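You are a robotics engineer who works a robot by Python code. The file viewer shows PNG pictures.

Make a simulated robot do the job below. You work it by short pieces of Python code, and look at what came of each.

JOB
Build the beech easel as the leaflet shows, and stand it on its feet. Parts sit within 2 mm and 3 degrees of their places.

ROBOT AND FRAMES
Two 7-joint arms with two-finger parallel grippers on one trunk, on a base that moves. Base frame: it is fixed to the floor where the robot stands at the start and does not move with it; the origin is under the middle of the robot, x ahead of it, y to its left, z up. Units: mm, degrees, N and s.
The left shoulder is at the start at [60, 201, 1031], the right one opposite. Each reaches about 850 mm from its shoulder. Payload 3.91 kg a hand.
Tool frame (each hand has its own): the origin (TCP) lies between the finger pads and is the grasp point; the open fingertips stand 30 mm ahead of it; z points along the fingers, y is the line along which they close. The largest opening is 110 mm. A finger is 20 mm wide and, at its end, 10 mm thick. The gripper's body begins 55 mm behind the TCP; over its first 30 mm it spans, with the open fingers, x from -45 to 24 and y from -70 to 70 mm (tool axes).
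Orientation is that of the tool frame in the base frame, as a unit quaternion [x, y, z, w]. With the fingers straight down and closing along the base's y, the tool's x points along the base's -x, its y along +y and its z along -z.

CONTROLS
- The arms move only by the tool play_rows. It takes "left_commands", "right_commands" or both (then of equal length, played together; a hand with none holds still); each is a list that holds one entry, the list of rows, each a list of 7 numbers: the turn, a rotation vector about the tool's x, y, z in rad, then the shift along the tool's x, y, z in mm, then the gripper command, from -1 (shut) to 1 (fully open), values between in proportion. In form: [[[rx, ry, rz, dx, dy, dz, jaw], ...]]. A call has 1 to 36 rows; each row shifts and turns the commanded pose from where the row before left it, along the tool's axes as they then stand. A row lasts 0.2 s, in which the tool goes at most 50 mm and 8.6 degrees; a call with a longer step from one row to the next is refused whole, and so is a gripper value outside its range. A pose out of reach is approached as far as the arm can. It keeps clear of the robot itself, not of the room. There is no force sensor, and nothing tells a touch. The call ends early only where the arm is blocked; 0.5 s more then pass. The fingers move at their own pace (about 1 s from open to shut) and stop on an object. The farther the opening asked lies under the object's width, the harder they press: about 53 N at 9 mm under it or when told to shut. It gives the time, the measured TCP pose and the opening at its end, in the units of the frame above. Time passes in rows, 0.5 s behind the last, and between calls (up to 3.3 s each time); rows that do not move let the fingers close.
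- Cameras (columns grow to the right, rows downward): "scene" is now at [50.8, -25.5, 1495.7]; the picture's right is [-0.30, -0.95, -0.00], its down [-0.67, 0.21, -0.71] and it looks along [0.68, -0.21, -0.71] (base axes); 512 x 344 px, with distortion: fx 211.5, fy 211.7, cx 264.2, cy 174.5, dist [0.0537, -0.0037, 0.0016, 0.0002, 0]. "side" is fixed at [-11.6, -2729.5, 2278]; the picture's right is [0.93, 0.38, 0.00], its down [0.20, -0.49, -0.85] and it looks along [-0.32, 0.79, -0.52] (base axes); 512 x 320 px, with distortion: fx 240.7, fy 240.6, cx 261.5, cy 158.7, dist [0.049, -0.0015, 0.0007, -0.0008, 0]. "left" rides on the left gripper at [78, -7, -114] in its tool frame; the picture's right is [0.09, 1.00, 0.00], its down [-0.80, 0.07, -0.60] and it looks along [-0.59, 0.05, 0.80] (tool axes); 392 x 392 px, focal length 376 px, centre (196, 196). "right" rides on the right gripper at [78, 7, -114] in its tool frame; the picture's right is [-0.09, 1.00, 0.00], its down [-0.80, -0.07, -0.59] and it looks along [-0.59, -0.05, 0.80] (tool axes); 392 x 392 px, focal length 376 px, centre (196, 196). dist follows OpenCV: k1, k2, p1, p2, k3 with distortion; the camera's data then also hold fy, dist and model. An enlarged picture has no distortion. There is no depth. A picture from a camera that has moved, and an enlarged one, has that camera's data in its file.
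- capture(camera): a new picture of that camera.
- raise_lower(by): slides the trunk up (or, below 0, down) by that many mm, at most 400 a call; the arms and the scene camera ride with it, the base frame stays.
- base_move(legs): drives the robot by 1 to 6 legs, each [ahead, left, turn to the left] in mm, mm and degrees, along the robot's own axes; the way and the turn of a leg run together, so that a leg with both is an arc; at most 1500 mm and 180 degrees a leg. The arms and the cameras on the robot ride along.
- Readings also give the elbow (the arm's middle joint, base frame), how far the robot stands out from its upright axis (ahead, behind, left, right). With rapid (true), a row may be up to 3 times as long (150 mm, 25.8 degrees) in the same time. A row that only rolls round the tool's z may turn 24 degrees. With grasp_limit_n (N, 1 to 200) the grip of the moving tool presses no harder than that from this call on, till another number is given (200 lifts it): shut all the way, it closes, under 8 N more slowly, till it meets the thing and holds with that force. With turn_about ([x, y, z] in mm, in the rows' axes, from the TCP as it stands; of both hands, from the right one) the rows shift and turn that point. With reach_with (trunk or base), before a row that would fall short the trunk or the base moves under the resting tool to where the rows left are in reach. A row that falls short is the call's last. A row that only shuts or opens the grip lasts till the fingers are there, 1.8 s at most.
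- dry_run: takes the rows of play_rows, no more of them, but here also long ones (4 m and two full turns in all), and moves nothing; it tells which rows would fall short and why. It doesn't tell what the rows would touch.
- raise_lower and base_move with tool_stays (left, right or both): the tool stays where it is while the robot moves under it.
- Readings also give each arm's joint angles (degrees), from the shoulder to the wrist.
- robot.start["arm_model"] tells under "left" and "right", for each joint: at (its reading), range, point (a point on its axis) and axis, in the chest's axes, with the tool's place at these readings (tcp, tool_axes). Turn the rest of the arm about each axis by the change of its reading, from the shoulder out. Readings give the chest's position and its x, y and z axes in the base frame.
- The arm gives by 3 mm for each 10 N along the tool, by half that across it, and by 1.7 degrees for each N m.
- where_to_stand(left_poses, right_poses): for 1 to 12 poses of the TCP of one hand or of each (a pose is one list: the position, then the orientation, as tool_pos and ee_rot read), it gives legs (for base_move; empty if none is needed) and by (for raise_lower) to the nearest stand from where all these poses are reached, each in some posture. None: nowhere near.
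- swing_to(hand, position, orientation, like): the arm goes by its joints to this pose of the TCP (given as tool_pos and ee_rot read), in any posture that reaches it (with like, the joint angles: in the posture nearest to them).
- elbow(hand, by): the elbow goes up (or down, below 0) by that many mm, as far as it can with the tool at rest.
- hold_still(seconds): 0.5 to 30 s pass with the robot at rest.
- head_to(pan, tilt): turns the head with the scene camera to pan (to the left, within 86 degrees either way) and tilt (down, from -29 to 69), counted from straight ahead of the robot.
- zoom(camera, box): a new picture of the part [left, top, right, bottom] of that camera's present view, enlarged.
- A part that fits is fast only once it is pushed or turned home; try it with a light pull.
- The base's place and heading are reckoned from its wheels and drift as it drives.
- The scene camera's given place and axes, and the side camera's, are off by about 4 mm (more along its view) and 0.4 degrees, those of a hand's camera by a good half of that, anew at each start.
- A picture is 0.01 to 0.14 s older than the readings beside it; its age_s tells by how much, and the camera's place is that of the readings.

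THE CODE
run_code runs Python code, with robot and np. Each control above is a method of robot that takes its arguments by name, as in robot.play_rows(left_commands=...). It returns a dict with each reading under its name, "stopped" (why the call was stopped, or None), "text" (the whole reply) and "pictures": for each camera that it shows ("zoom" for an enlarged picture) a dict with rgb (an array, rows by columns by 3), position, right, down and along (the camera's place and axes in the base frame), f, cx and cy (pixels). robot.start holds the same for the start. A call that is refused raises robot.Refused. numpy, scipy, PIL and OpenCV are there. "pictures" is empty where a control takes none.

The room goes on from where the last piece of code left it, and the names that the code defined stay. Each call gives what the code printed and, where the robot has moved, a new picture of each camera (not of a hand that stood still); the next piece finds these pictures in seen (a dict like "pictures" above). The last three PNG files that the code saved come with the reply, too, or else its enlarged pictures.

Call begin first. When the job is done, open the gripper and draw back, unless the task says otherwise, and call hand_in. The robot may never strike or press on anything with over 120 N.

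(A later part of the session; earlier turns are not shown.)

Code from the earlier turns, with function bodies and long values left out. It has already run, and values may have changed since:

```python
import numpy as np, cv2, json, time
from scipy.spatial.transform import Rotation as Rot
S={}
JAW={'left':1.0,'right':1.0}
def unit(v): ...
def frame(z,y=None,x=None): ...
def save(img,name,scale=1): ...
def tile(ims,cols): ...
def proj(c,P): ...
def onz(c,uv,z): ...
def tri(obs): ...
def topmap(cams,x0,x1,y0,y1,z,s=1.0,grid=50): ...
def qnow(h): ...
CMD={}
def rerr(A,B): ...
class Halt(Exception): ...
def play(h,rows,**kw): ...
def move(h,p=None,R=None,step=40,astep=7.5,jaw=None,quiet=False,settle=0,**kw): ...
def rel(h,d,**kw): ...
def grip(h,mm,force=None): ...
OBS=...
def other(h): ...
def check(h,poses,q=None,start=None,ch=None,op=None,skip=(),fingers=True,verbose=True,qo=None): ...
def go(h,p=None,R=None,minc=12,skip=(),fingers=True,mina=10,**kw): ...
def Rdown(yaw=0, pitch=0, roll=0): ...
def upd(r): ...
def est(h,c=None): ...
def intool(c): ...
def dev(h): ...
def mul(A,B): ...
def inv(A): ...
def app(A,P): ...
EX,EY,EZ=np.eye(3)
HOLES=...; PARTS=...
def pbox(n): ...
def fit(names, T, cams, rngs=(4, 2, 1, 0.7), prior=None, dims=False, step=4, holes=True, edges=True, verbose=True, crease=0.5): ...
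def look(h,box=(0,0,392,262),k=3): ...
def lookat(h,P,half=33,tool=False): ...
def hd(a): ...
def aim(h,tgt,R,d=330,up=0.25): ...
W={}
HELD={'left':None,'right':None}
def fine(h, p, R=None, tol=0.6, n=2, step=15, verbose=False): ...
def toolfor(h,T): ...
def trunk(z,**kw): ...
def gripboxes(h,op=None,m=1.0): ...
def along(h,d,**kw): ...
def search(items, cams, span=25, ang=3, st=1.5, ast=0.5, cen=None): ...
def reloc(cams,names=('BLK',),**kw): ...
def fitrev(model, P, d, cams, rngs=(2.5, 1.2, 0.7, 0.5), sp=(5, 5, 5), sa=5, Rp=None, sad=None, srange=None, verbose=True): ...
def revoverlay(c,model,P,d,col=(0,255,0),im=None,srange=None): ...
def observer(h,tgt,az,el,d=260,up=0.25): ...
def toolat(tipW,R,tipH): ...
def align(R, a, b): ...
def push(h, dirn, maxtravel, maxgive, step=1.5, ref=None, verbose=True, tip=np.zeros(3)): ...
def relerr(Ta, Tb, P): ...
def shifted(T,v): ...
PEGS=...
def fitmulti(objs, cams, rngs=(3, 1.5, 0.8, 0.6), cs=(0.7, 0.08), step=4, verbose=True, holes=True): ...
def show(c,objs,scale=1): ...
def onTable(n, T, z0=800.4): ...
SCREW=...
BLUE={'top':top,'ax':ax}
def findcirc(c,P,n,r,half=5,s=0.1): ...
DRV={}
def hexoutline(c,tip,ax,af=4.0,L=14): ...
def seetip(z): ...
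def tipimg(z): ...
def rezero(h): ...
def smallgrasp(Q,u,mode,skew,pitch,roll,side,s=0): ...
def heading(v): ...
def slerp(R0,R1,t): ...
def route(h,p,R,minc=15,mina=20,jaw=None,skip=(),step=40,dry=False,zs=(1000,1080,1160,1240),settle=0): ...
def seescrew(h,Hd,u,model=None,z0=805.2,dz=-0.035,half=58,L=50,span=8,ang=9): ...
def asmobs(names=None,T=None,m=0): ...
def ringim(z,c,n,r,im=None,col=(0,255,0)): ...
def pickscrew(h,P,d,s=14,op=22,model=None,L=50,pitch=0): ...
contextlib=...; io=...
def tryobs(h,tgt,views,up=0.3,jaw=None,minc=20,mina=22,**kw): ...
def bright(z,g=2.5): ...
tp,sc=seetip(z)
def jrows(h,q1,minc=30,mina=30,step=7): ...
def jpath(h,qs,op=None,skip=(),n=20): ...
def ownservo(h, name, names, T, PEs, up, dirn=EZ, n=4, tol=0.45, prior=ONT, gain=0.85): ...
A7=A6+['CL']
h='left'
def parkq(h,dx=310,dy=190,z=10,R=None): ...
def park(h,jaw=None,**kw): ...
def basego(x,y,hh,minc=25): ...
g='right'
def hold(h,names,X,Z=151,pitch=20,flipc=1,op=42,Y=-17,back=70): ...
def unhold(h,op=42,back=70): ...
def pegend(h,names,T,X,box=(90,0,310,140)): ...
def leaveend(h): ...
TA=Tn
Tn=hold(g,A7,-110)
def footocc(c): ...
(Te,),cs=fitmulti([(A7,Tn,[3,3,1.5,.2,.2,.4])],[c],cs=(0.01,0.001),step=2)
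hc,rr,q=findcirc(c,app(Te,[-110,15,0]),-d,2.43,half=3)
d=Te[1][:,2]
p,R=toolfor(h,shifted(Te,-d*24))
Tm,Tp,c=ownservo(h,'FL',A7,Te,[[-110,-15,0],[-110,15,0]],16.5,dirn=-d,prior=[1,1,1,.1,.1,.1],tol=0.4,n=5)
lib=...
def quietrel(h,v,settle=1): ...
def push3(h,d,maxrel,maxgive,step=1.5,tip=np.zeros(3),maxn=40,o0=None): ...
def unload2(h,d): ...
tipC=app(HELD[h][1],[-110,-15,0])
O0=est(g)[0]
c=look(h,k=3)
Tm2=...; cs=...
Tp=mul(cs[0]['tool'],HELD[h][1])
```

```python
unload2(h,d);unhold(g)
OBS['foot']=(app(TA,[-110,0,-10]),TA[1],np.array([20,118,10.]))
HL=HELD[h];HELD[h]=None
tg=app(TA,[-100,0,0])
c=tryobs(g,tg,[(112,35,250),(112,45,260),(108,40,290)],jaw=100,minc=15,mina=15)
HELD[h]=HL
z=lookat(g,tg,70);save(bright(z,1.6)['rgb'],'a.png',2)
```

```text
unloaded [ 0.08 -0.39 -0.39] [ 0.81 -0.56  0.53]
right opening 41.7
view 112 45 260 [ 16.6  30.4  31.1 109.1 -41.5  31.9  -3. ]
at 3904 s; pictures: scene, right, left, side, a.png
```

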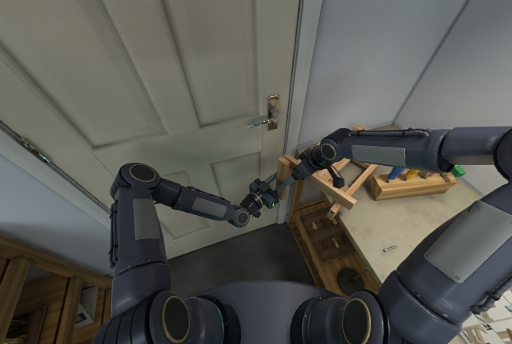

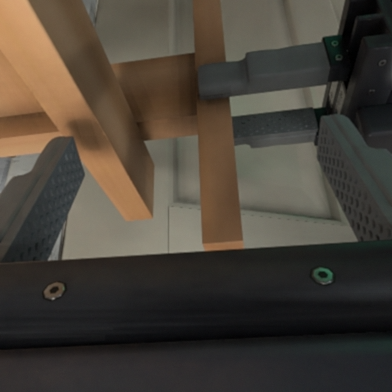

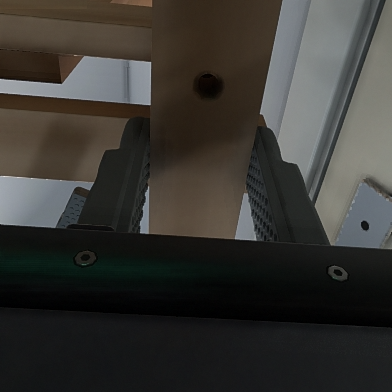

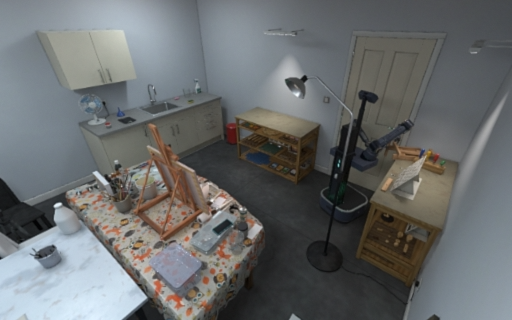

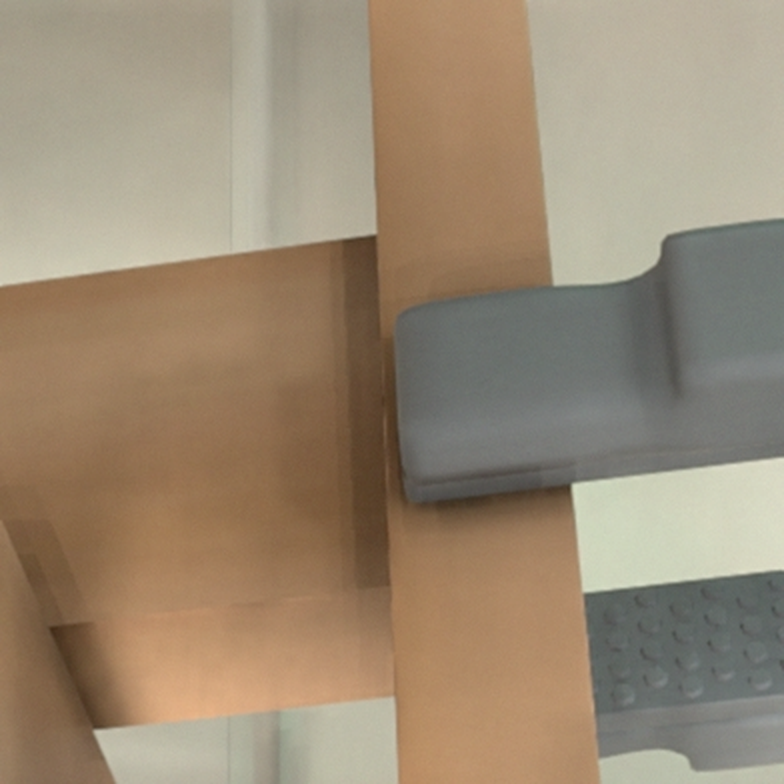

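```python
print(app(inv(TA),z['position']))
go(g,CMD[g][0]+d*24,quiet=True,settle=2,minc=12,mina=10);rezero(g)
z=lookat(g,app(TA,[-104,-5,0]),55);print(app(inv(TA),z['position']));save(bright(z,1.6)['rgb'],'a.png',2)
```

```text
[  80.08 -184.45  -19.77]
[  80.63 -185.27    4.3 ]
at 3905 s; pictures: scene, right, side, a.png
```

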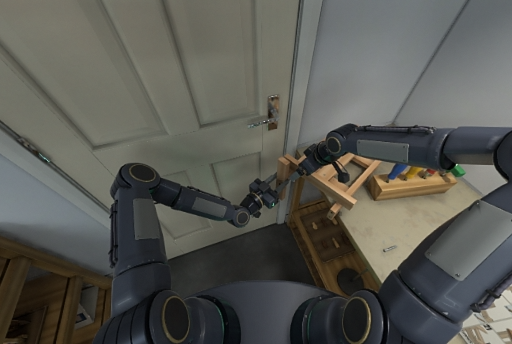

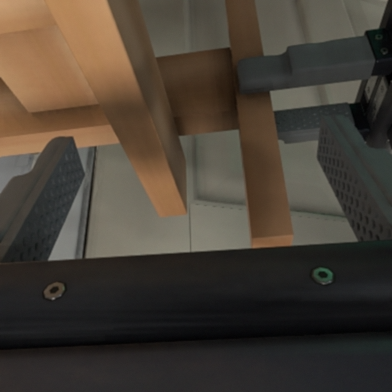

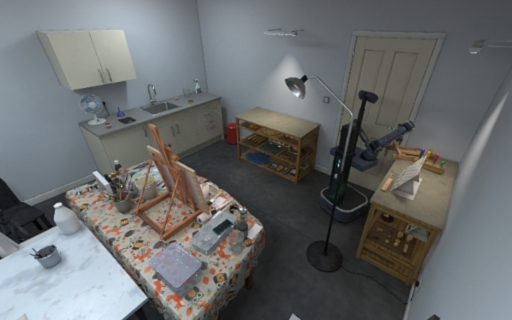

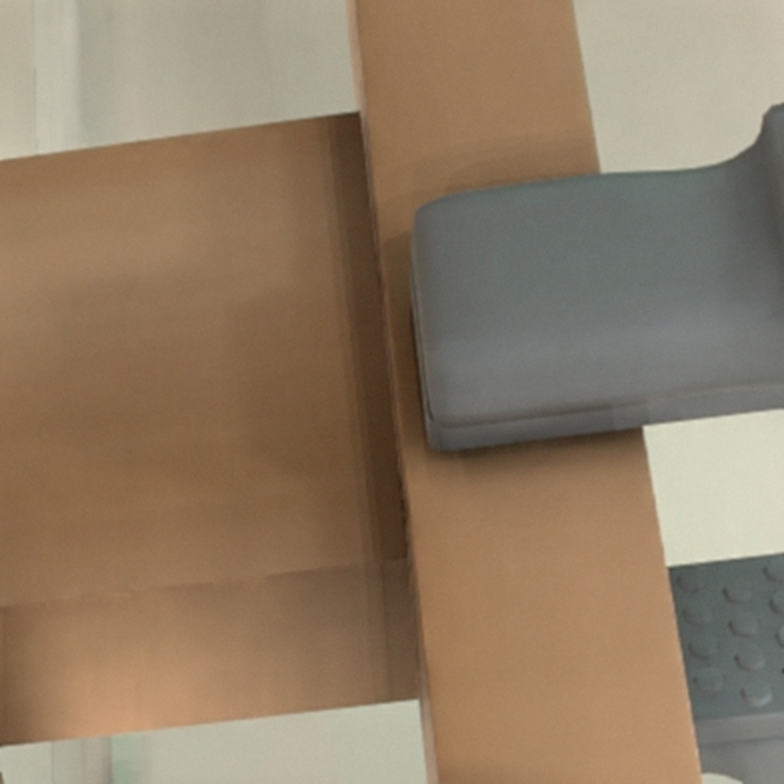

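```python
grip(h,62);HELD[h]=None;along(h,-50,step=12,quiet=True,settle=1);rezero(h)
PEGS['UL']=[];HOLES['UL']=[x for x in HOLES['UL'] if x[0][2]!=0];OBS.pop('foot');A8=A7+['FL'];asmobs(A8,TA)
go(g,CMD[g][0]+[0,-30,80],quiet=True);park(g)
CS=np.array([-110,15,-20.])
p,R=observer(h,app(TA,CS),heading(d),0,190,0.35);go(h,p,R,quiet=True,settle=2,minc=12,jaw=90);rezero(h)
c=look(h,k=3)
with contextlib.redirect_stdout(io.StringIO()): (Ta,Tf),cs=fitmulti([(A7,TA,[3,3,1.5,.2,.2,.6]),('FL',TA,[3,3,1.5,1,1,1])],[c],cs=(0.01,0.001))
print([(relerr(Tf,Ta,P)[0]@Ta[1]).round(2) for P in ([-110,-15,0],[-110,15,0])],rerr(Tf[1],Ta[1])@Ta[1]);print('cam',app(inv(Tf),c['position']))
z=lookat(h,app(Tf,CS),33);save(bright(z,5)['rgb'][96:296,96:296],'b.png',3);save(show(c,[(A7,Ta),('FL',Tf)],0.7),'a.png')
```

```text
left opening 62.6
[array([ 0.05, -1.5 , -1.99]), array([ 0.08, -1.5 , -2.03])] [-0.09 -0.33 -0.06]
cam [-102.28   16.6  -210.7 ]
at 3911 s; pictures: scene, right, left, side, b.png, a.png
```

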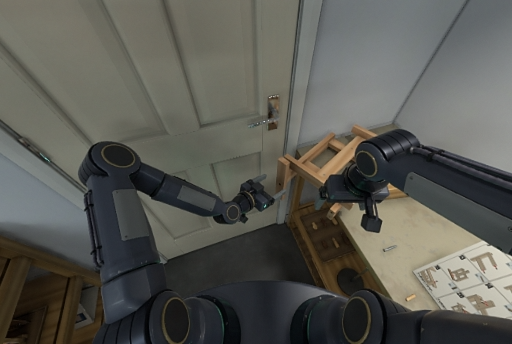

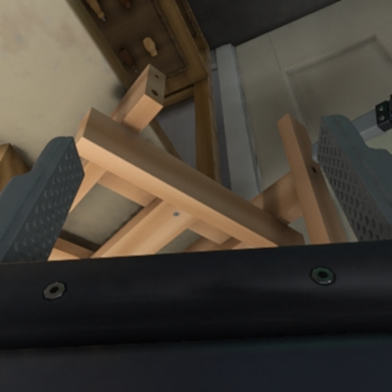

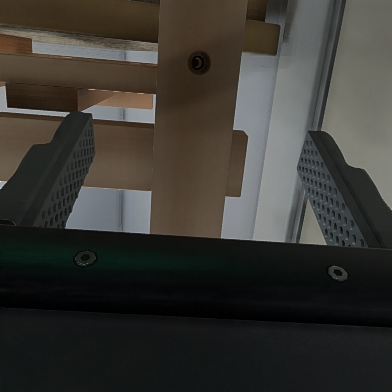

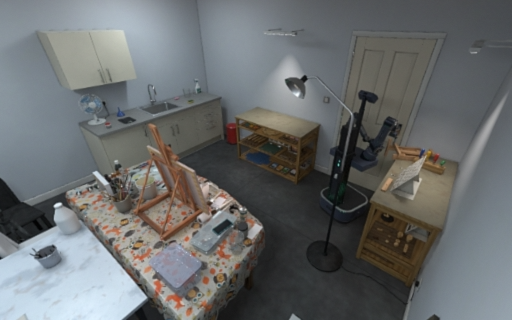

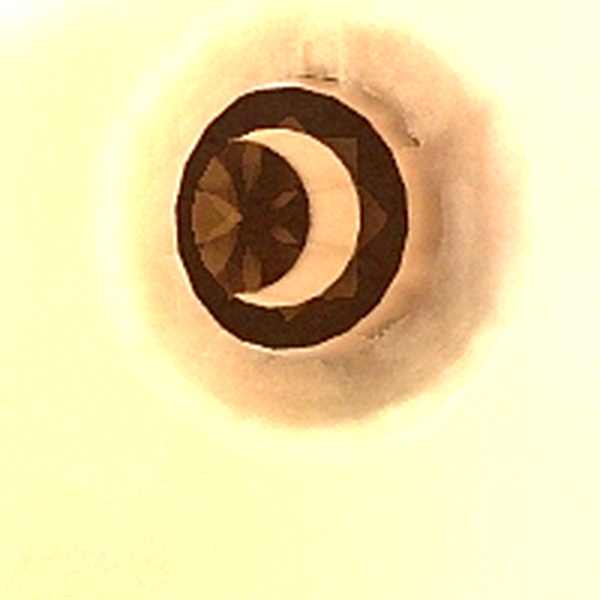

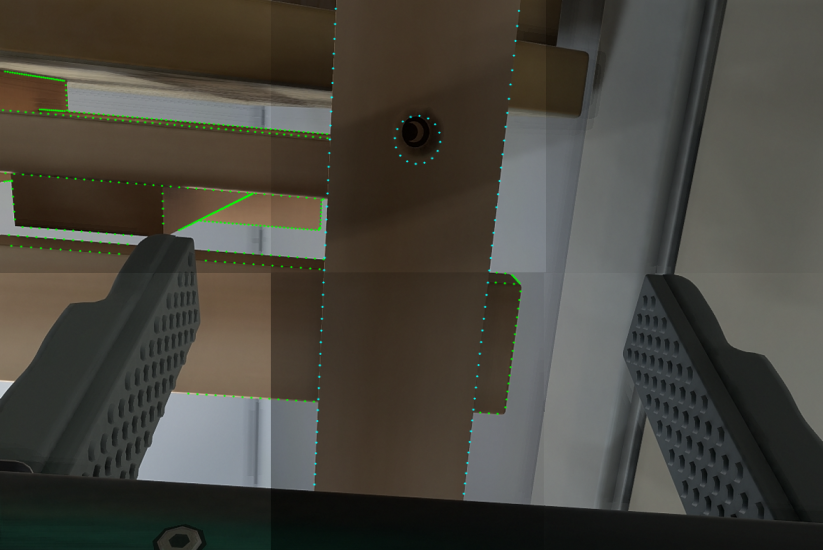

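```python
TAe=Ta
along(h,-90,quiet=True)
Hd=np.array([562,38,805.]);Rv=Rdown(5,0)
route(g,aim(g,Hd+[25,0,0],Rv,290,0.3),Rv,jaw=22,settle=2,minc=18);rezero(g);print(qnow(g))
z=lookat(g,Hd+[25,0,0],90);save(topmap([z],540,640,-10,80,805,s=0.2,grid=10),'a.png')
```

```text
[ 46.7  -1.6  15.4 121.  -21.2  51.7  46. ]
at 3915 s; pictures: scene, right, left, side, a.png
```

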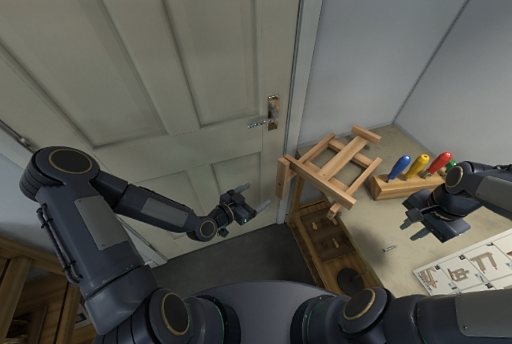

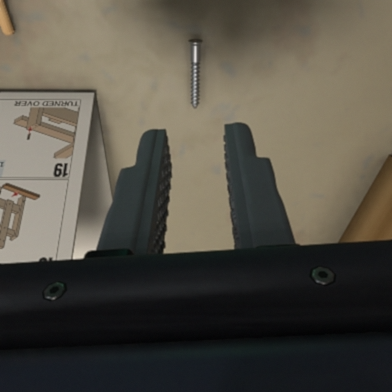

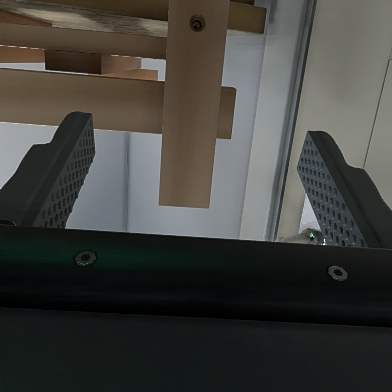

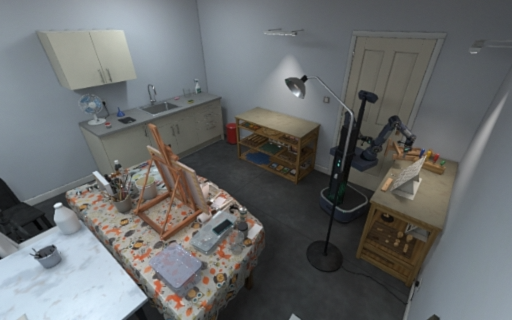

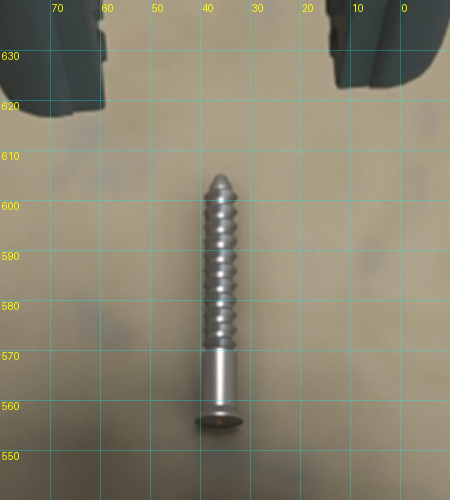

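```python
P,ds,z=seescrew(g,[556,36.3],[1,0]);print(P,ds);save(revoverlay(z,SCREW,P,ds),'a.png')
p,R=smallgrasp(P+ds*14,ds,'side',0,0,0,-1);tH=R.T@(P+50*ds-p);dH=R.T@ds;print(tH,dH)
for roll in (45,55,65):
    Ri=Rot.from_rotvec(d*np.radians(roll)).as_matrix()@align(Rdown(heading(d),0),dH,d)
    print(roll,Ri[:,2]);check(g,[(toolat(app(TA,CS)-d*30,Ri,tH)[0],Ri),(toolat(app(TA,CS)+d*23.5,Ri,tH)[0],Ri)],op=22)
```

```text
fitrev d [ 0.02  0.09 -0.08  0.31  0.14] sd [0.1  0.06 0.19 0.13 0.17] n 161 med 0.19 inl 0.70
[555.52  36.39 805.12] [ 1.   -0.01 -0.04]
[-35.97   0.    27.15] [-1.    0.    0.04]
45 [-0.28  0.65 -0.71]
chk [285. 337. 832.] ikerr 0.2 clear 20 a_UR:f arm 23 [-21.  51. -14. 120. -31. -29.  87.]
chk [333. 360. 832.] ikerr 0.0 clear -1 a_FL:12 arm 37 [ -9.  50.  -9. 114. -44. -23.  92.]
55 [-0.33  0.75 -0.57]
chk [287. 334. 828.] ikerr 0.1 clear 18 a_UR:f arm 21 [  3.  54.   8. 122. -22. -37.  60.]
chk [335. 358. 828.] ikerr 0.0 clear 2 a_FL:f arm 41 [ 12.  53.  11. 116. -33. -29.  65.]
65 [-0.36  0.83 -0.42]
chk [288. 332. 824.] ikerr 0.0 clear 16 a_UR:f arm 23 [ 32.  68.  33. 123. -22. -40.  31.]
chk [336. 356. 824.] ikerr 0.0 clear 2 a_FL:f arm 48 [ 38.  66.  36. 116. -29. -28.  36.]
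at 3915 s; pictures: a.png
```

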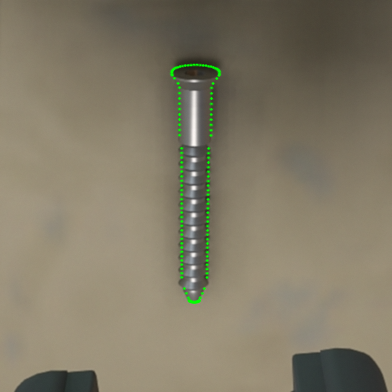

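```python
p,R=observer(h,app(TA,CS),heading(d)-20,0,370,0.3);print(check(h,[(p,R)],op=90));go(h,p,R,quiet=True,minc=20)
tH,dH=pickscrew(g,P,ds,s=13.5)
print(tH,dH)
```

```text
chk [104. 355. 848.] ikerr 0.2 clear 124 platform arm 279 [  51.   53.   27.  117. -115.  -35.   16.]
[(np.float64(0.2162368700887641), (123.58954581292573, 'platform'), 278.84500849390594, array([  51.23,   52.86,   27.48,  117.04, -115.25,  -34.54,   15.67]))]
touch: travel 3 give 2.28 z-plan -0.32
xy err [-1.66  1.56 -0.28]
right opening 6.3
right opening 5.4
opening 5.3 [11.66  0.   25.16] [-1.    0.    0.04]
[-38.3    0.    27.11] [-1.    0.    0.04]
at 3929 s; pictures: scene, right, left, side, a.png
```

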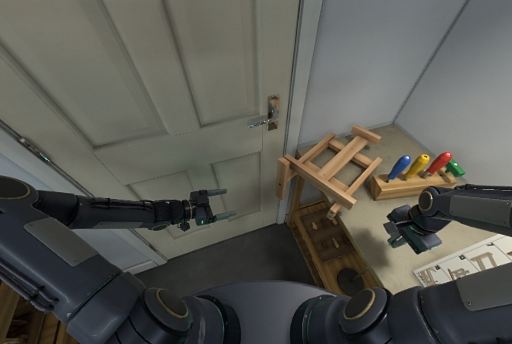

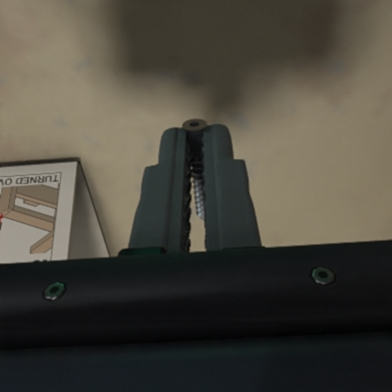

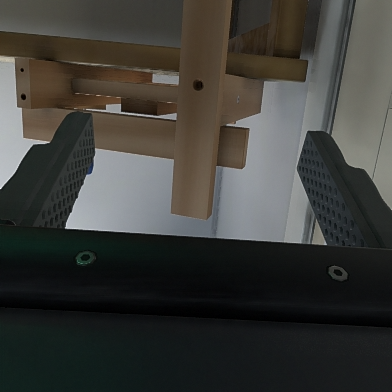

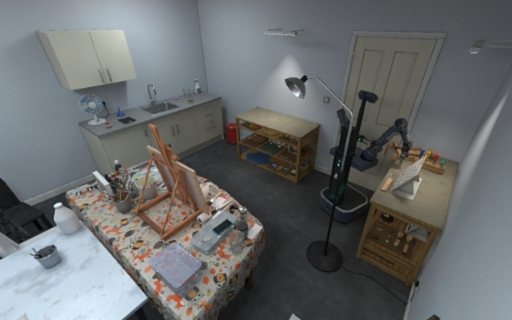

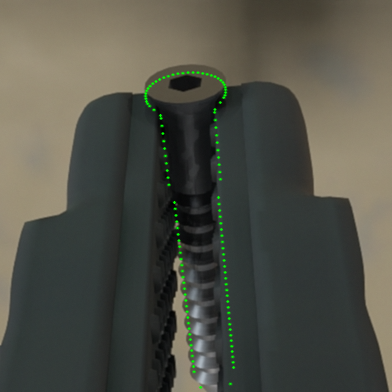

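```python
lib=r'''
def refinescrew(h,tH,dH):
    z=intool(lookat(h,tH-35*dH,60,tool=True));z['occ']=[((np.zeros(3),np.eye(3)),a,b) for a,b in gripboxes(h,m=0.3)]
    P,dd=fitrev(SCREW,tH-50*dH,dH,[z],rngs=(2,1,.6),sp=(1.5,.2,.25),sa=1.0);P[1]=0;dd[1]=0;dd=unit(dd);save(revoverlay(z,SCREW,P,dd),'b.png');return P+50*dd,dd
PARTS['SCR']=[[-38,-4,22],[13,4,31]];HOLES['SCR']=[]
'''
open('/workdir/lib69.py','w').write(lib);exec(lib)
tH,dH=refinescrew(g,tH,dH);print(tH,dH);HELD[g]=('SCR',(np.zeros(3),np.eye(3)))
Ri=Rot.from_rotvec(d*np.radians(60)).as_matrix()@align(Rdown(heading(d),0),dH,d);Hc=app(TA,CS)
p=toolat(Hc-d*30,Ri,tH)[0]
pv=np.array([420,170,1020.]);Rv=slerp(Rdown(heading(d),0),Ri,0.35)
check(g,[(CMD[g][0]+[0,0,110],CMD[g][1]),(pv,Rv),(p-d*30+[0,0,90],Ri),(p,Ri)]);
```

```text
fitrev d [1.06 0.09 0.03 0.66 0.08] sd [0.14 0.07 0.25 0.17 0.75] n 59 med 0.05 inl 0.98
[-37.24   0.    27.21] [-1.    0.    0.04]
chk [559.  36. 999.] ikerr 0.0 clear 81 leaf:held arm 279 [ 46.  -6.  16. 119. -19.  58.  51.]
chk [ 420.  170. 1020.] ikerr 0.0 clear 87 a_LE:held arm 279 [ 30.  -3.  29. 124.  -5.  44.  45.]
chk [259. 320. 916.] ikerr 0.1 clear 47 a_FL:held arm 114 [  5.  42.  20. 131. -11. -36.  54.]
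chk [286. 333. 826.] ikerr 0.0 clear 29 a_FL:held arm 113 [ 13.  58.  16. 123. -23. -42.  52.]
at 3929 s; pictures: b.png
```

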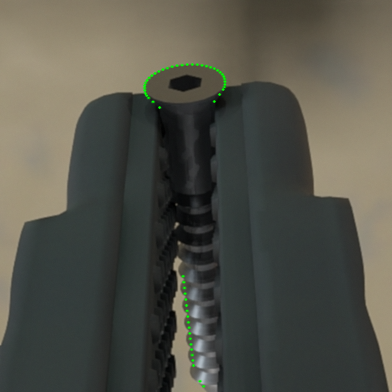

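```python
for p_,R_ in [(CMD[g][0]+[0,0,110],CMD[g][1]),(pv,Rv),(p-d*30+[0,0,90],Ri),(p,Ri)]: go(g,p_,R_,quiet=True,minc=15,step=30);print(qnow(g))
play(g,[[0,0,0,0,0,0,JAW[g]]]*2);rezero(g);rezero(h)
z=lookat(h,Hc-d*25,55);hh,rr,q=findcirc(z,Hc,-d,5.3,half=7);print('left sees csk',(hh-Hc)@TA[1],rr,q)
Pd,dd=fitrev(SCREW,app(est(g),tH-50*dH),est(g)[1]@dH,[z],sp=(1.5,1.5,1.5),sa=2);print((Pd+50*dd-hh)@TA[1],dd@TA[1])
save(revoverlay(z,SCREW,Pd,dd,im=ringim(bright(z,1.8),hh,-d,5.3)),'a.png',2)
```

```text
[ 43.8  -6.1  15.2 119.3 -19.2  58.3  51.2]
[ 27.2  -3.4  27.  124.   -5.4  43.8  46. ]
[  2.5  41.6  17.8 130.8 -10.9 -36.2  55.5]
[ 11.3  58.2  14.4 123.6 -23.4 -42.9  53.1]
left sees csk [-0.66  1.77 -0.  ] 5.299451966557279 0.8958333333333334
fitrev d [-1.55  0.15 -0.26  0.51 -1.37] sd [1.32 0.09 0.06 0.15 1.53] n 54 med 0.07 inl 1.00
[ -0.08   0.23 -31.08] [0.02 0.01 1.  ]
at 3936 s; pictures: scene, right, side, a.png
```

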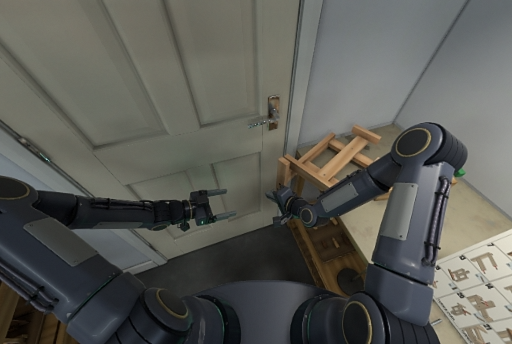

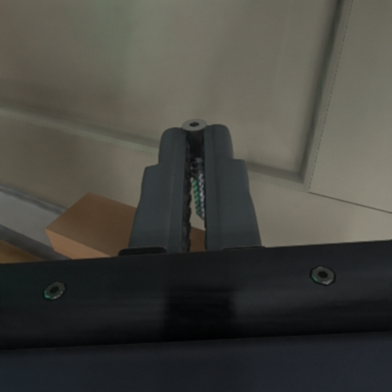

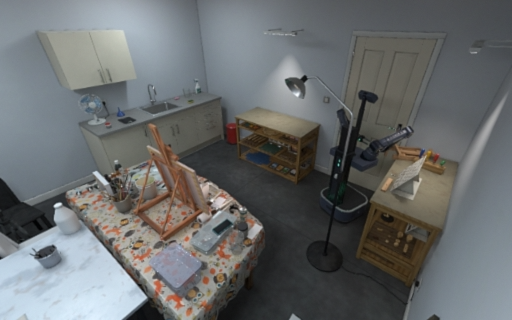

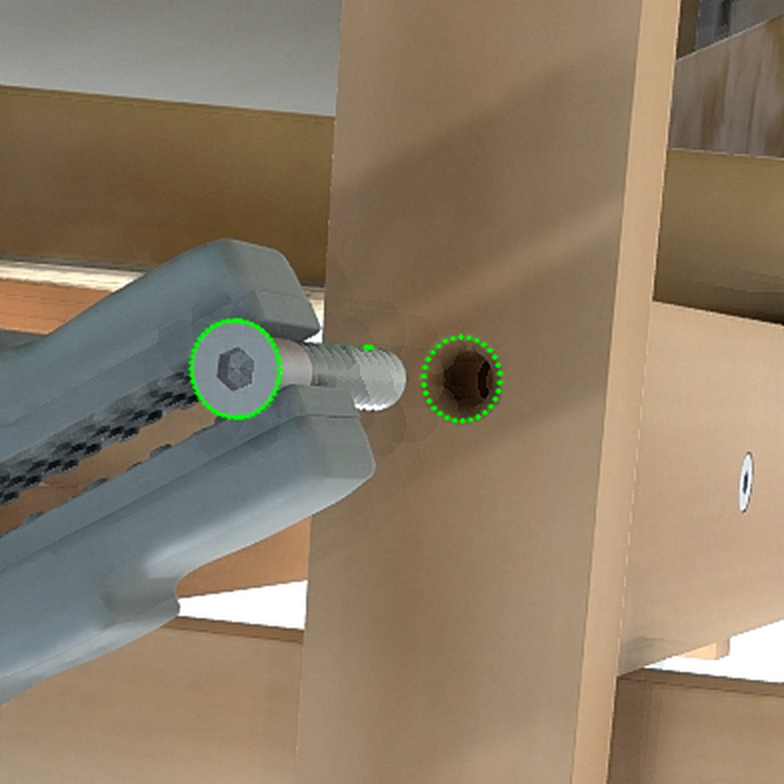

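```python
def screwerr(ho,hs,Hc,d,tH,dH):
    z=lookat(ho,Hc-d*20,50);hh,rr,q=findcirc(z,Hc,-d,5.3,half=3)
    Pd,dd=fitrev(SCREW,app(est(hs),tH-50*dH),est(hs)[1]@dH,[z],sp=(1,1,1),sa=0.5,verbose=False);print('  q %.2f'%q,'csk',(hh-Hc)@TA[1],'tip-csk',(Pd+50*dd-hh)@TA[1],'head',(Pd-hh)@TA[1])
    save(revoverlay(z,SCREW,Pd,dd,im=ringim(bright(z,1.8),hh,-d,5.3)),'a.png',2);return Pd+50*dd-hh,hh
Hc=hh
rel(g,d*26,step=9,quiet=True,settle=2);e,hh=screwerr(h,g,Hc,d,tH,dH)
lat=e-d*(e@d)
if np.linalg.norm(lat)>0.5: rel(g,-lat*0.8,quiet=True,settle=2);e,hh=screwerr(h,g,Hc,d,tH,dH)
rezero(g)
a,g_=push(g,d,-(e@d)+23.0,2.6,step=2,tip=tH);print(dev(g))
e,hh=screwerr(h,g,Hc,d,tH,dH)
```

```text
q 0.35 csk [ 1.1  -0.81  0.  ] tip-csk [-1.81  0.1  -2.95] head [ -1.92  -0.34 -52.95]
  q 0.46 csk [-0.16 -0.52 -0.  ] tip-csk [ 0.53 -0.37 -3.98] head [  0.42  -0.83 -53.97]
cmd/went/give/side/ang: 2.0 2.3 -0.3 0.4 0.1 | 4.0 3.9 0.1 0.9 0.1 | 6.0 5.8 0.2 0.7 0.1 | 8.0 9.0 -1.0 1.4 0.1 | 10.0 9.2 0.8 1.1 0.1 | 12.0 9.7 2.3 1.5 0.4 | 14.0 12.7 1.3 1.6 0.2 | 16.0 14.8 1.2 1.7 0.4 | 18.0 16.6 1.4 1.6 0.4 | 20.0 20.0 -0.0 1.6 0.2 | 22.0 22.0 0.0 1.9 0.2 | 24.0 22.3 1.7 1.9 0.4 | 26.0 25.0 1.0 1.7 0.2 | 28.0 27.9 0.1 1.4 0.2
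(array([-0.34,  0.88, -0.59]), array([-0.08,  0.06,  0.13]))
  q 0.15 csk [-1.56  0.54 -0.  ] tip-csk [ 1.32 -0.92 23.76] head [  1.43  -0.96 -26.24]
at 3945 s; pictures: scene, right, side, a.png
```

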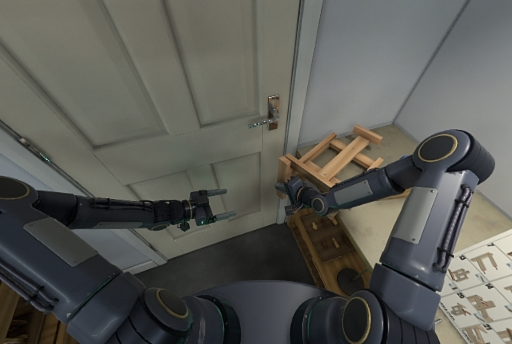

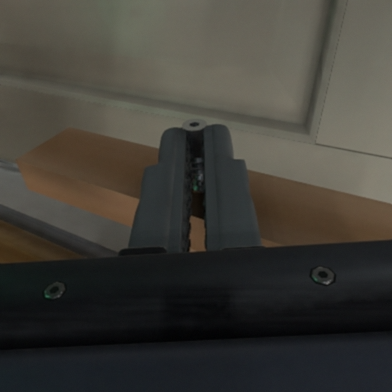

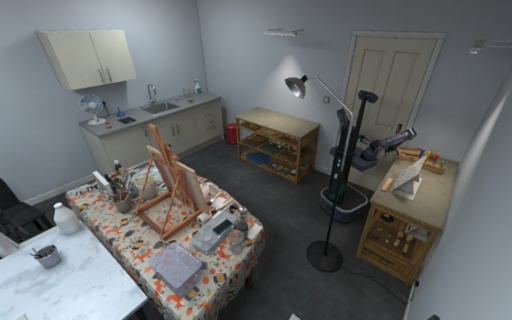

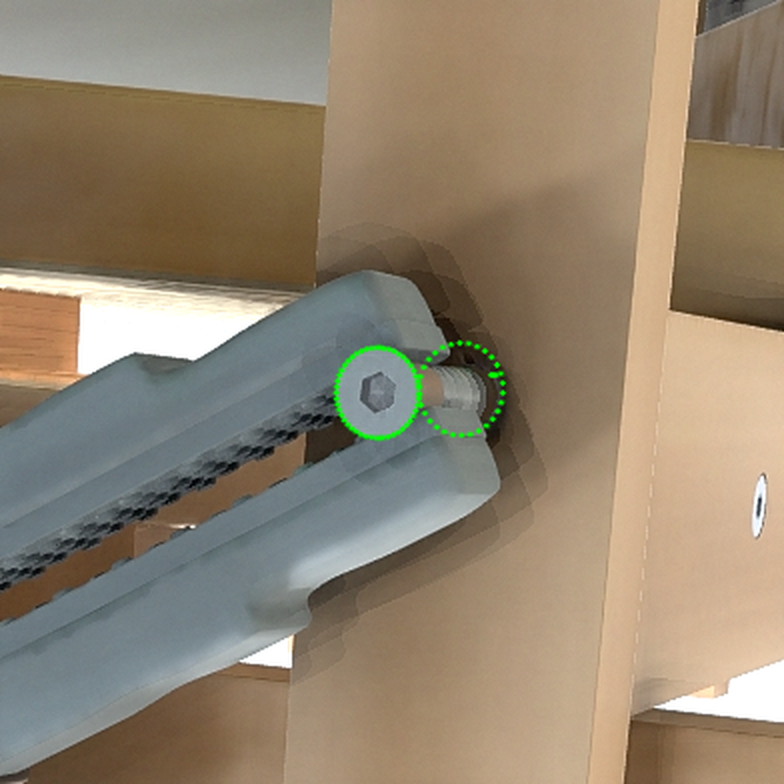

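```python
a,g_=push(g,d,1.8,1.8,step=1,tip=tH)
rel(g,-d*max(0,g_-0.6),quiet=True,settle=1)
grip(g,24);HELD[g]=None;along(g,-30,step=8,quiet=True);rel(g,-CMD[g][1][:,2]*50-d*15,step=20,quiet=True,settle=1);rezero(g)
z=lookat(h,Hc-d*14,45);hh,rr,q=findcirc(z,Hc,-d,5.3,half=3)
SCH=[([(0,4.85),(0.4,4.85),(2.5,3.3)],(2,)),([(2.6,3.3),(13.3,3.3)],(0,1))]
Pd,dd=fitrev(SCH,Hc-d*26.3,d,[z],sp=(2,2,2),sa=2);print((Pd-Hc)@TA[1],dd@TA[1],(hh-Hc)@TA[1],q)
z2=lookat(g,Hc-d*14,50)
save(tile([revoverlay(z,SCH,Pd,dd,im=bright(z,1.8)['rgb']),revoverlay(z2,SCH,Pd,dd)],2),'a.png',1.5)
```

```text
cmd/went/give/side/ang: 1.0 1.3 -0.3 0.1 0.1 | 2.0 1.8 0.2 0.4 0.1
right opening 24.3
fitrev d [-2.1   1.25 -1.5  -1.75 -0.53] sd [1.65 0.2  0.05 0.68 1.55] n 62 med 0.05 inl 0.85
[ -1.96   1.49 -27.65] [ 0.01 -0.03  1.  ] [-2.2  -0.08 -0.01] 0.7083333333333334
at 3950 s; pictures: scene, right, side, a.png
```

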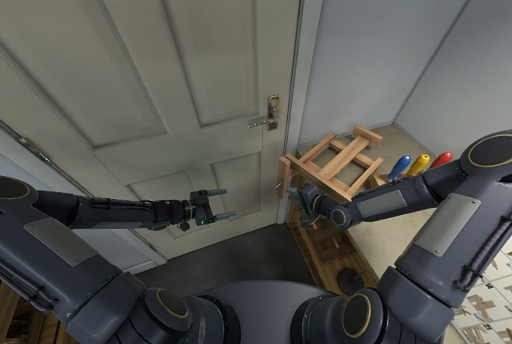

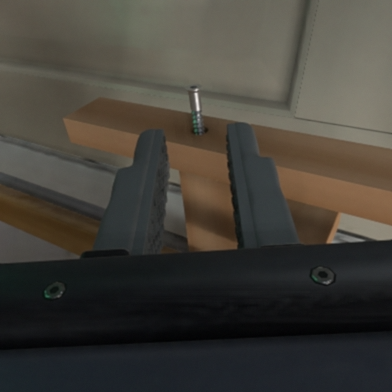

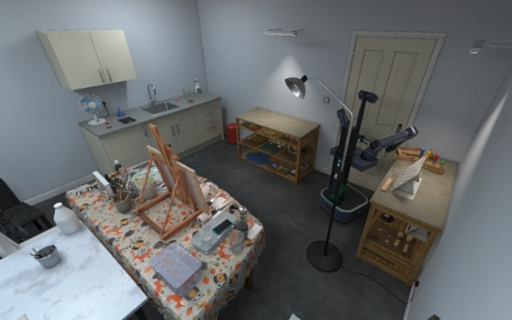

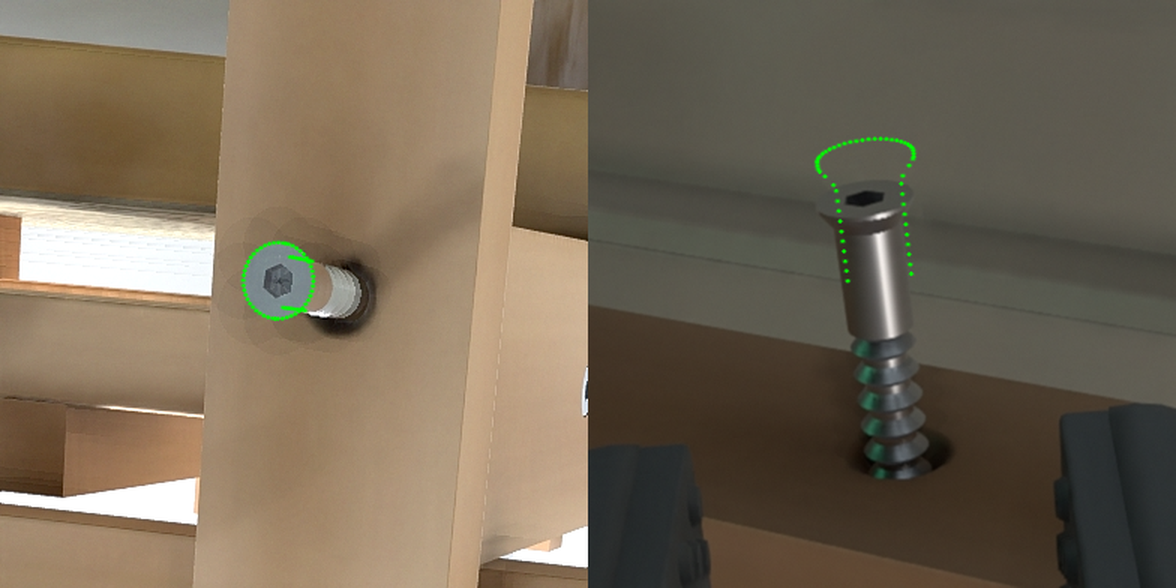

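```python
print(BLUE,{k:(v if not isinstance(v,(np.ndarray,dict)) or np.size(v)<4 else '...') for k,v in DRV.items() if k not in('z','im')})
OBS['screw']=(app(TA,[-110,15,-34]),TA[1],np.array([6,6,15.]))
p,R,q=parkq(g);go(g,CMD[g][0]+[0,-10,90],quiet=True,minc=12);jpath(g,[q]);p_,R_,ql=parkq(h);jpath(h,[ql])
```

```text
{'top': array([688.23, 230.88, 994.5 ]), 'ax': array([-0.02,  0.04, -1.  ]), 'grasp': (array([693.57, 224.53, 964.75]), array([[-1.  ,  0.09, -0.03],
       [ 0.09,  1.  ,  0.04],
       [ 0.03,  0.04, -1.  ]])), 'hole': array([692.3, 227.5, 871. ])} {'tip': array([  1.98,   0.42, 159.04]), 'ax': array([0.01, 0.  , 1.  ]), 'yaw': np.float64(34.0), 'outline': <function phoutline at 0x7fd8a3533380>, 'hc': array([607.09, 398.3 , 856.1 ])}
  leg to [ -3.  -9.  16. 125. -22.  62.  28.] clear 52 a_FL:f arm 208 elbow [ 404. -199. 1357.]
  leg to [ -8.  -8.  11. 125. -23.  62.  28.] clear 71 leftwall:f arm 208 elbow [-200.   17. 1355.]
at 3951 s; pictures: scene, right, side
```

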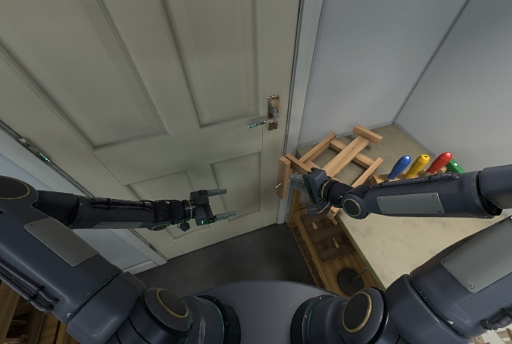

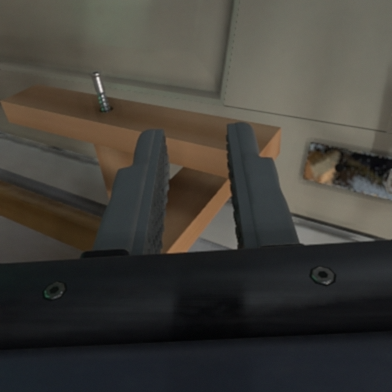

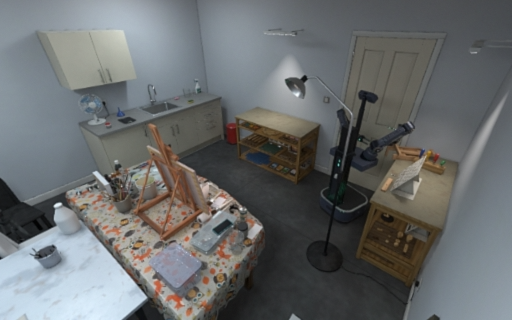

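```python
jrows(g,q,minc=25,mina=30);park(g,jaw=42);jrows(h,ql,minc=25,mina=30);park(h,jaw=62);print(qnow(h),qnow(g))
trunk(1115);basego(130,10,0)
c=tryobs(h,[640,235,850],[(0,58,440),(10,55,440)],jaw=100)
D=reloc([look(h,k=2)],('BLK',),span=18,ang=2.5)
c=look(h,k=2);Dd=search([(A8,TA)],[c],span=8,ang=1.5);Tn=onTable(A7,fit(A8,mul(Dd,TA),[c],rngs=(2,1,.7),prior=[3,3,.3,.05,.05,1],holes=False));print(relerr(Tn,TA,[0,0,150]),heading(Tn[1][:,2]))
TA=Tn;W['A']=TA;asmobs(A8,TA)
top=np.array([689,230,994.5]);zs_=[]
for az in (-25,35):
    tryobs(h,top,[(az,62,235),(az,55,250)],jaw=70,minc=12);zs_.append(lookat(h,top,45))
save(tile(zs_,2),'a.png',1.5)
```

```text
jrows (52.26801558985516, 'a_FL:f') 206
[ 29.1 -11.7  43.7 124.8 -15.8  59.4  20.6] [ 368. -197. 1367.]
jrows (70.67728217793444, 'leftwall:f') 242
[ 12.2  -9.4  29.1 124.4 -19.9  60.9  24. ] [-187.    4. 1360.]
[ 12.1  -9.6  29.1 124.1 -19.7  61.5  23.8] [ -1.3  -8.9  18.1 124.7 -21.9  62.3  27.9]
chest [74.2, -127.2, 1113.6] None
basego [(25.563256818303728, 'base'), (55.11430190553109, 'platform-a_FL')]
base [131.79   8.97  -0.18]
view 0 58 440 [ 15.6  -1.3  27.2 116.1 -24.8  58.8  21. ]
search -0.5 [  4.5 -10.5   0. ]
fit ['BLK'] d [-0.14 -0.21 -0.84  0.01 -0.03 -0.35] sd [0.25 0.05 0.37 0.05 0.05 0.03] n 181 med 0.13 inl 0.78 
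reloc: turn 0.85 shift at landmark [-4.32 10.97  0.  ] base [130.27  10.04   0.66]
search -1.0 [ 4. -2.  0.]
fit ['UL', 'LR', 'TR', 'UR', 'MA', 'LE', 'CL', 'FL'] d [ 0.74  0.58 -0.14  0.    0.04 -0.02] sd [0.1  0.05 0.13 0.04 0.04 0.02] n 350 med 0.20 inl 0.68 
(array([4.75, 0.76, 0.  ]), array([-0.  , -0.  , -1.02])) 24.801427050221097
view -25 62 235 [ 12.4  32.1  26.5  80.4 -33.7  69.1  -5.4]
view 35 62 235 [ -1.6  32.6  13.4  79.6 -35.2  70.5  58.4]
at 3976 s; pictures: scene, right, left, side, a.png
```

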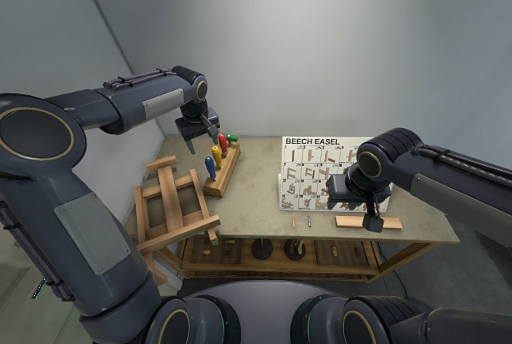

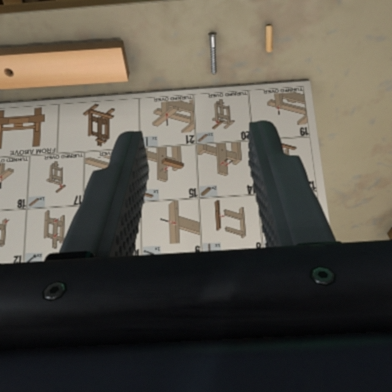

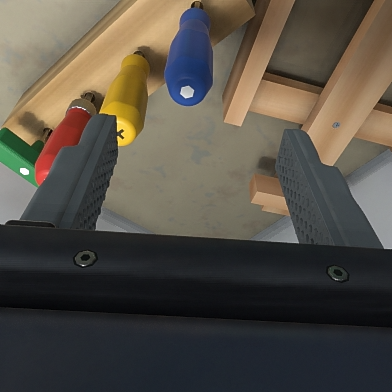

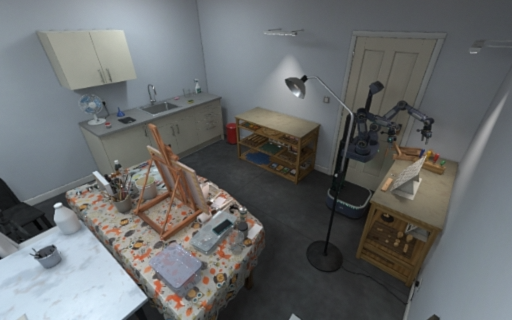

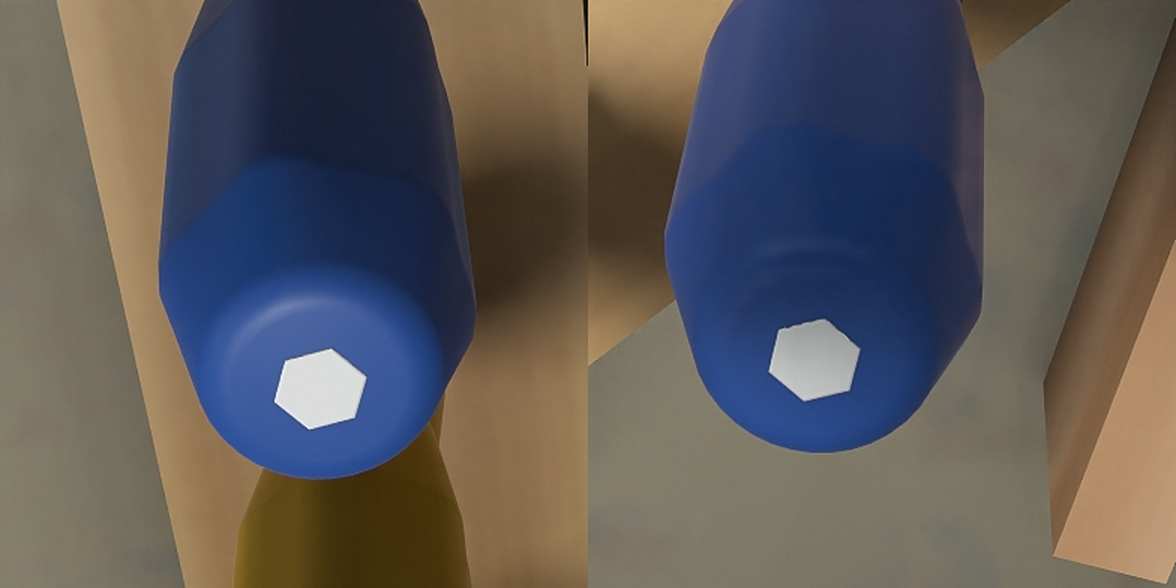

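```python
lib=r'''
def whitehex(z,top):
    im=z['rgb'].astype(int);u=proj(z,top);m=((im[...,0]>0.72*im[...,2])&(im.min(2)>120)).astype(np.uint8)
    k,lab,st,ce=cv2.connectedComponentsWithStats(m);i=min([j for j in range(1,k) if 600<st[j,4]<6000],key=lambda j:np.linalg.norm(ce[j]-u))
    cn=max(cv2.findContours((lab==i).astype(np.uint8),cv2.RETR_EXTERNAL,cv2.CHAIN_APPROX_NONE)[0],key=len)[:,0,:]+.5
    return ce[i]+.5,cn
def bluetop(zs,top):
    o=[whitehex(z,top) for z in zs];P,e=tri([(z,x[0]) for z,x in zip(zs,o)]);an=[]
    for z,x in zip(zs,o):
        Q=np.array([onz(z,u,P[2]) for u in x[1]])[:,:2];Q-=Q.mean(0);r=np.linalg.norm(Q,axis=1);t=np.arctan2(Q[:,1],Q[:,0]);an.append(np.degrees(np.angle(((r-r.mean())*np.exp(6j*t)).sum()))/6%60)
    print('top',P,e,'corner headings',np.round(an,1));return P,np.mean(an)
'''
open('/workdir/lib70.py','w').write(lib);exec(lib)
top,an=bluetop(zs_,top)
print('handle corner',heading(onz(zs_[0],[275/1.5,160/1.5],top[2]-17)-top)%60, onz(zs_[0],[275/1.5,160/1.5],top[2]-17)-top)
tryobs(h,[692,228,900],[(0,40,300),(10,45,300)],jaw=70,minc=12);z=lookat(h,[692,228,880],45)
hc,rr,q=findcirc(z,[692.3,227.5,871],EZ,5.4,half=4);print(hc,rr,q);save(ringim(z,hc,EZ,5.4),'a.png',2)
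```

```text
top [698.34 229.42 996.02] [0.27 0.27] corner headings [27.3 26.7]
handle corner 56.818320973804646 [-14.65   0.81 -17.  ]
view 0 40 300 [  2.7  15.9   8.9 122.5 -64.7  24.4  55.1]
[688.5  228.98 871.  ] 5.32304687684877 0.9166666666666666
at 3977 s; pictures: scene, left, side, a.png
```

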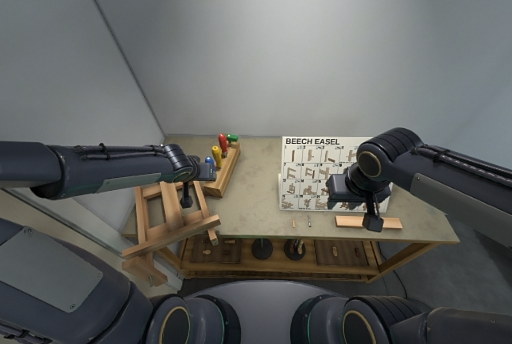

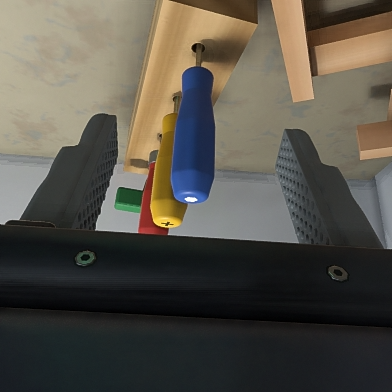

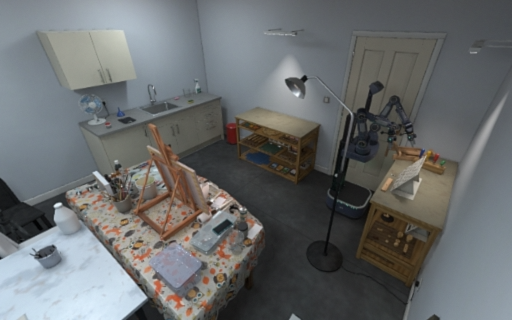

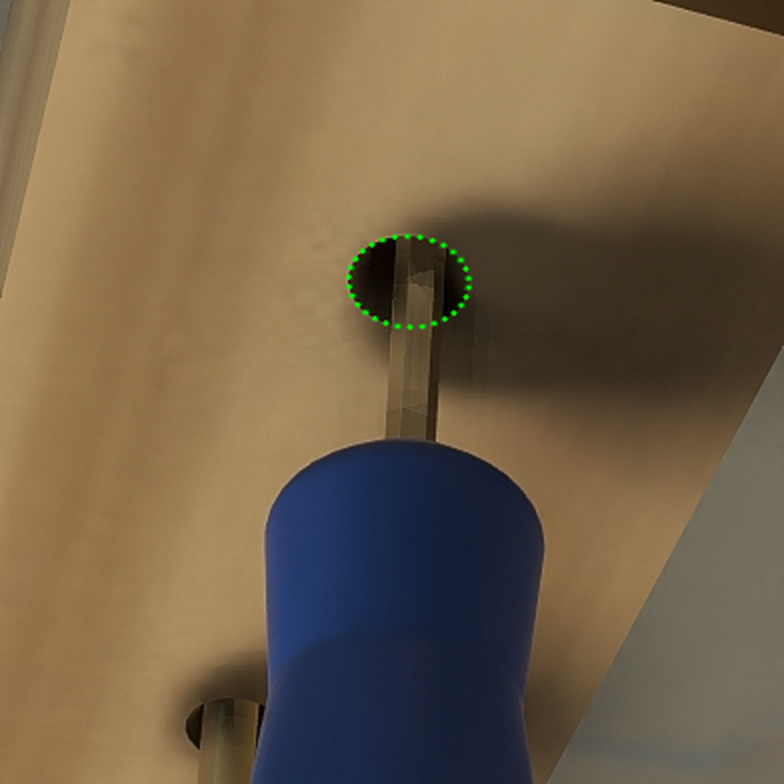

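```python
lib=r'''
def takeblue(h,top,an,hc):
    lean=top-hc;lean[2]=0;m=hc+unit(lean)*min(3.1,np.linalg.norm(lean)/2);ax=unit(m-top);cl=an+60*np.round((87-an)/60)
    R=frame(ax,y=hd(cl));p=top+ax*30;sk=('tools','block');print('axis',ax,'closing',cl)
    route(h,p-ax*115,R,jaw=52,minc=12,settle=2);rezero(h)
    z=lookat(h,top,45);ce,cn=whitehex(z,top);t2=onz(z,ce,top[2]);print('top again',t2-top);p=t2+ax*30
    go(h,p-ax*68,R,quiet=True,skip=sk,step=20);fine(h,p-ax*68,R);along(h,68,step=12,quiet=True,settle=2)
    grip(h,0,force=7);w=grip(h,0,force=200);play(h,[[0,0,0,0,0,0,-1]]*2);print('dev',dev(h))
    BLUE.update(top=t2,ax=ax,grasp=est(h),hole=hc)
    along(h,-20,step=7,quiet=True);along(h,-85,step=17,quiet=True,settle=2)
    PARTS['DRV']=[[-4,-4,30],[4,4,158]];HOLES['DRV']=[];HELD[h]=('DRV',(np.zeros(3),np.eye(3)))
    DRV.update(tip=np.array([0,0,157.6]),ax=np.array([0,0,1.]),outline=hexoutline)
    return w
'''
open('/workdir/lib71.py','w').write(lib);exec(lib)
w=takeblue(h,top,an,hc)
z=lookat(h,DRV['tip'],33,tool=True);tp,sc=seetip(z);print(tp,sc);DRV.update(tip=tp,ax=unit(tp));save(tile([z['rgb'],cv2.resize(tipimg(z),(392,392))],2),'a.png',1.5)
```

```text
axis [-0.05 -0.   -1.  ] closing 87.00942879501368
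top again [-17.68 -23.28   0.  ]
Traceback (most recent call last):
  File "code461", line 16, in <module>
    w=takeblue(h,top,an,hc)
Halt: left stopped: stopped in row 5 (left hand): the arm was blocked; the commanded pose is now the measured one at [ 684.62  204.14 1025.9 ]
at 3984 s; pictures: scene, left, side, 6281_zoom.png
```

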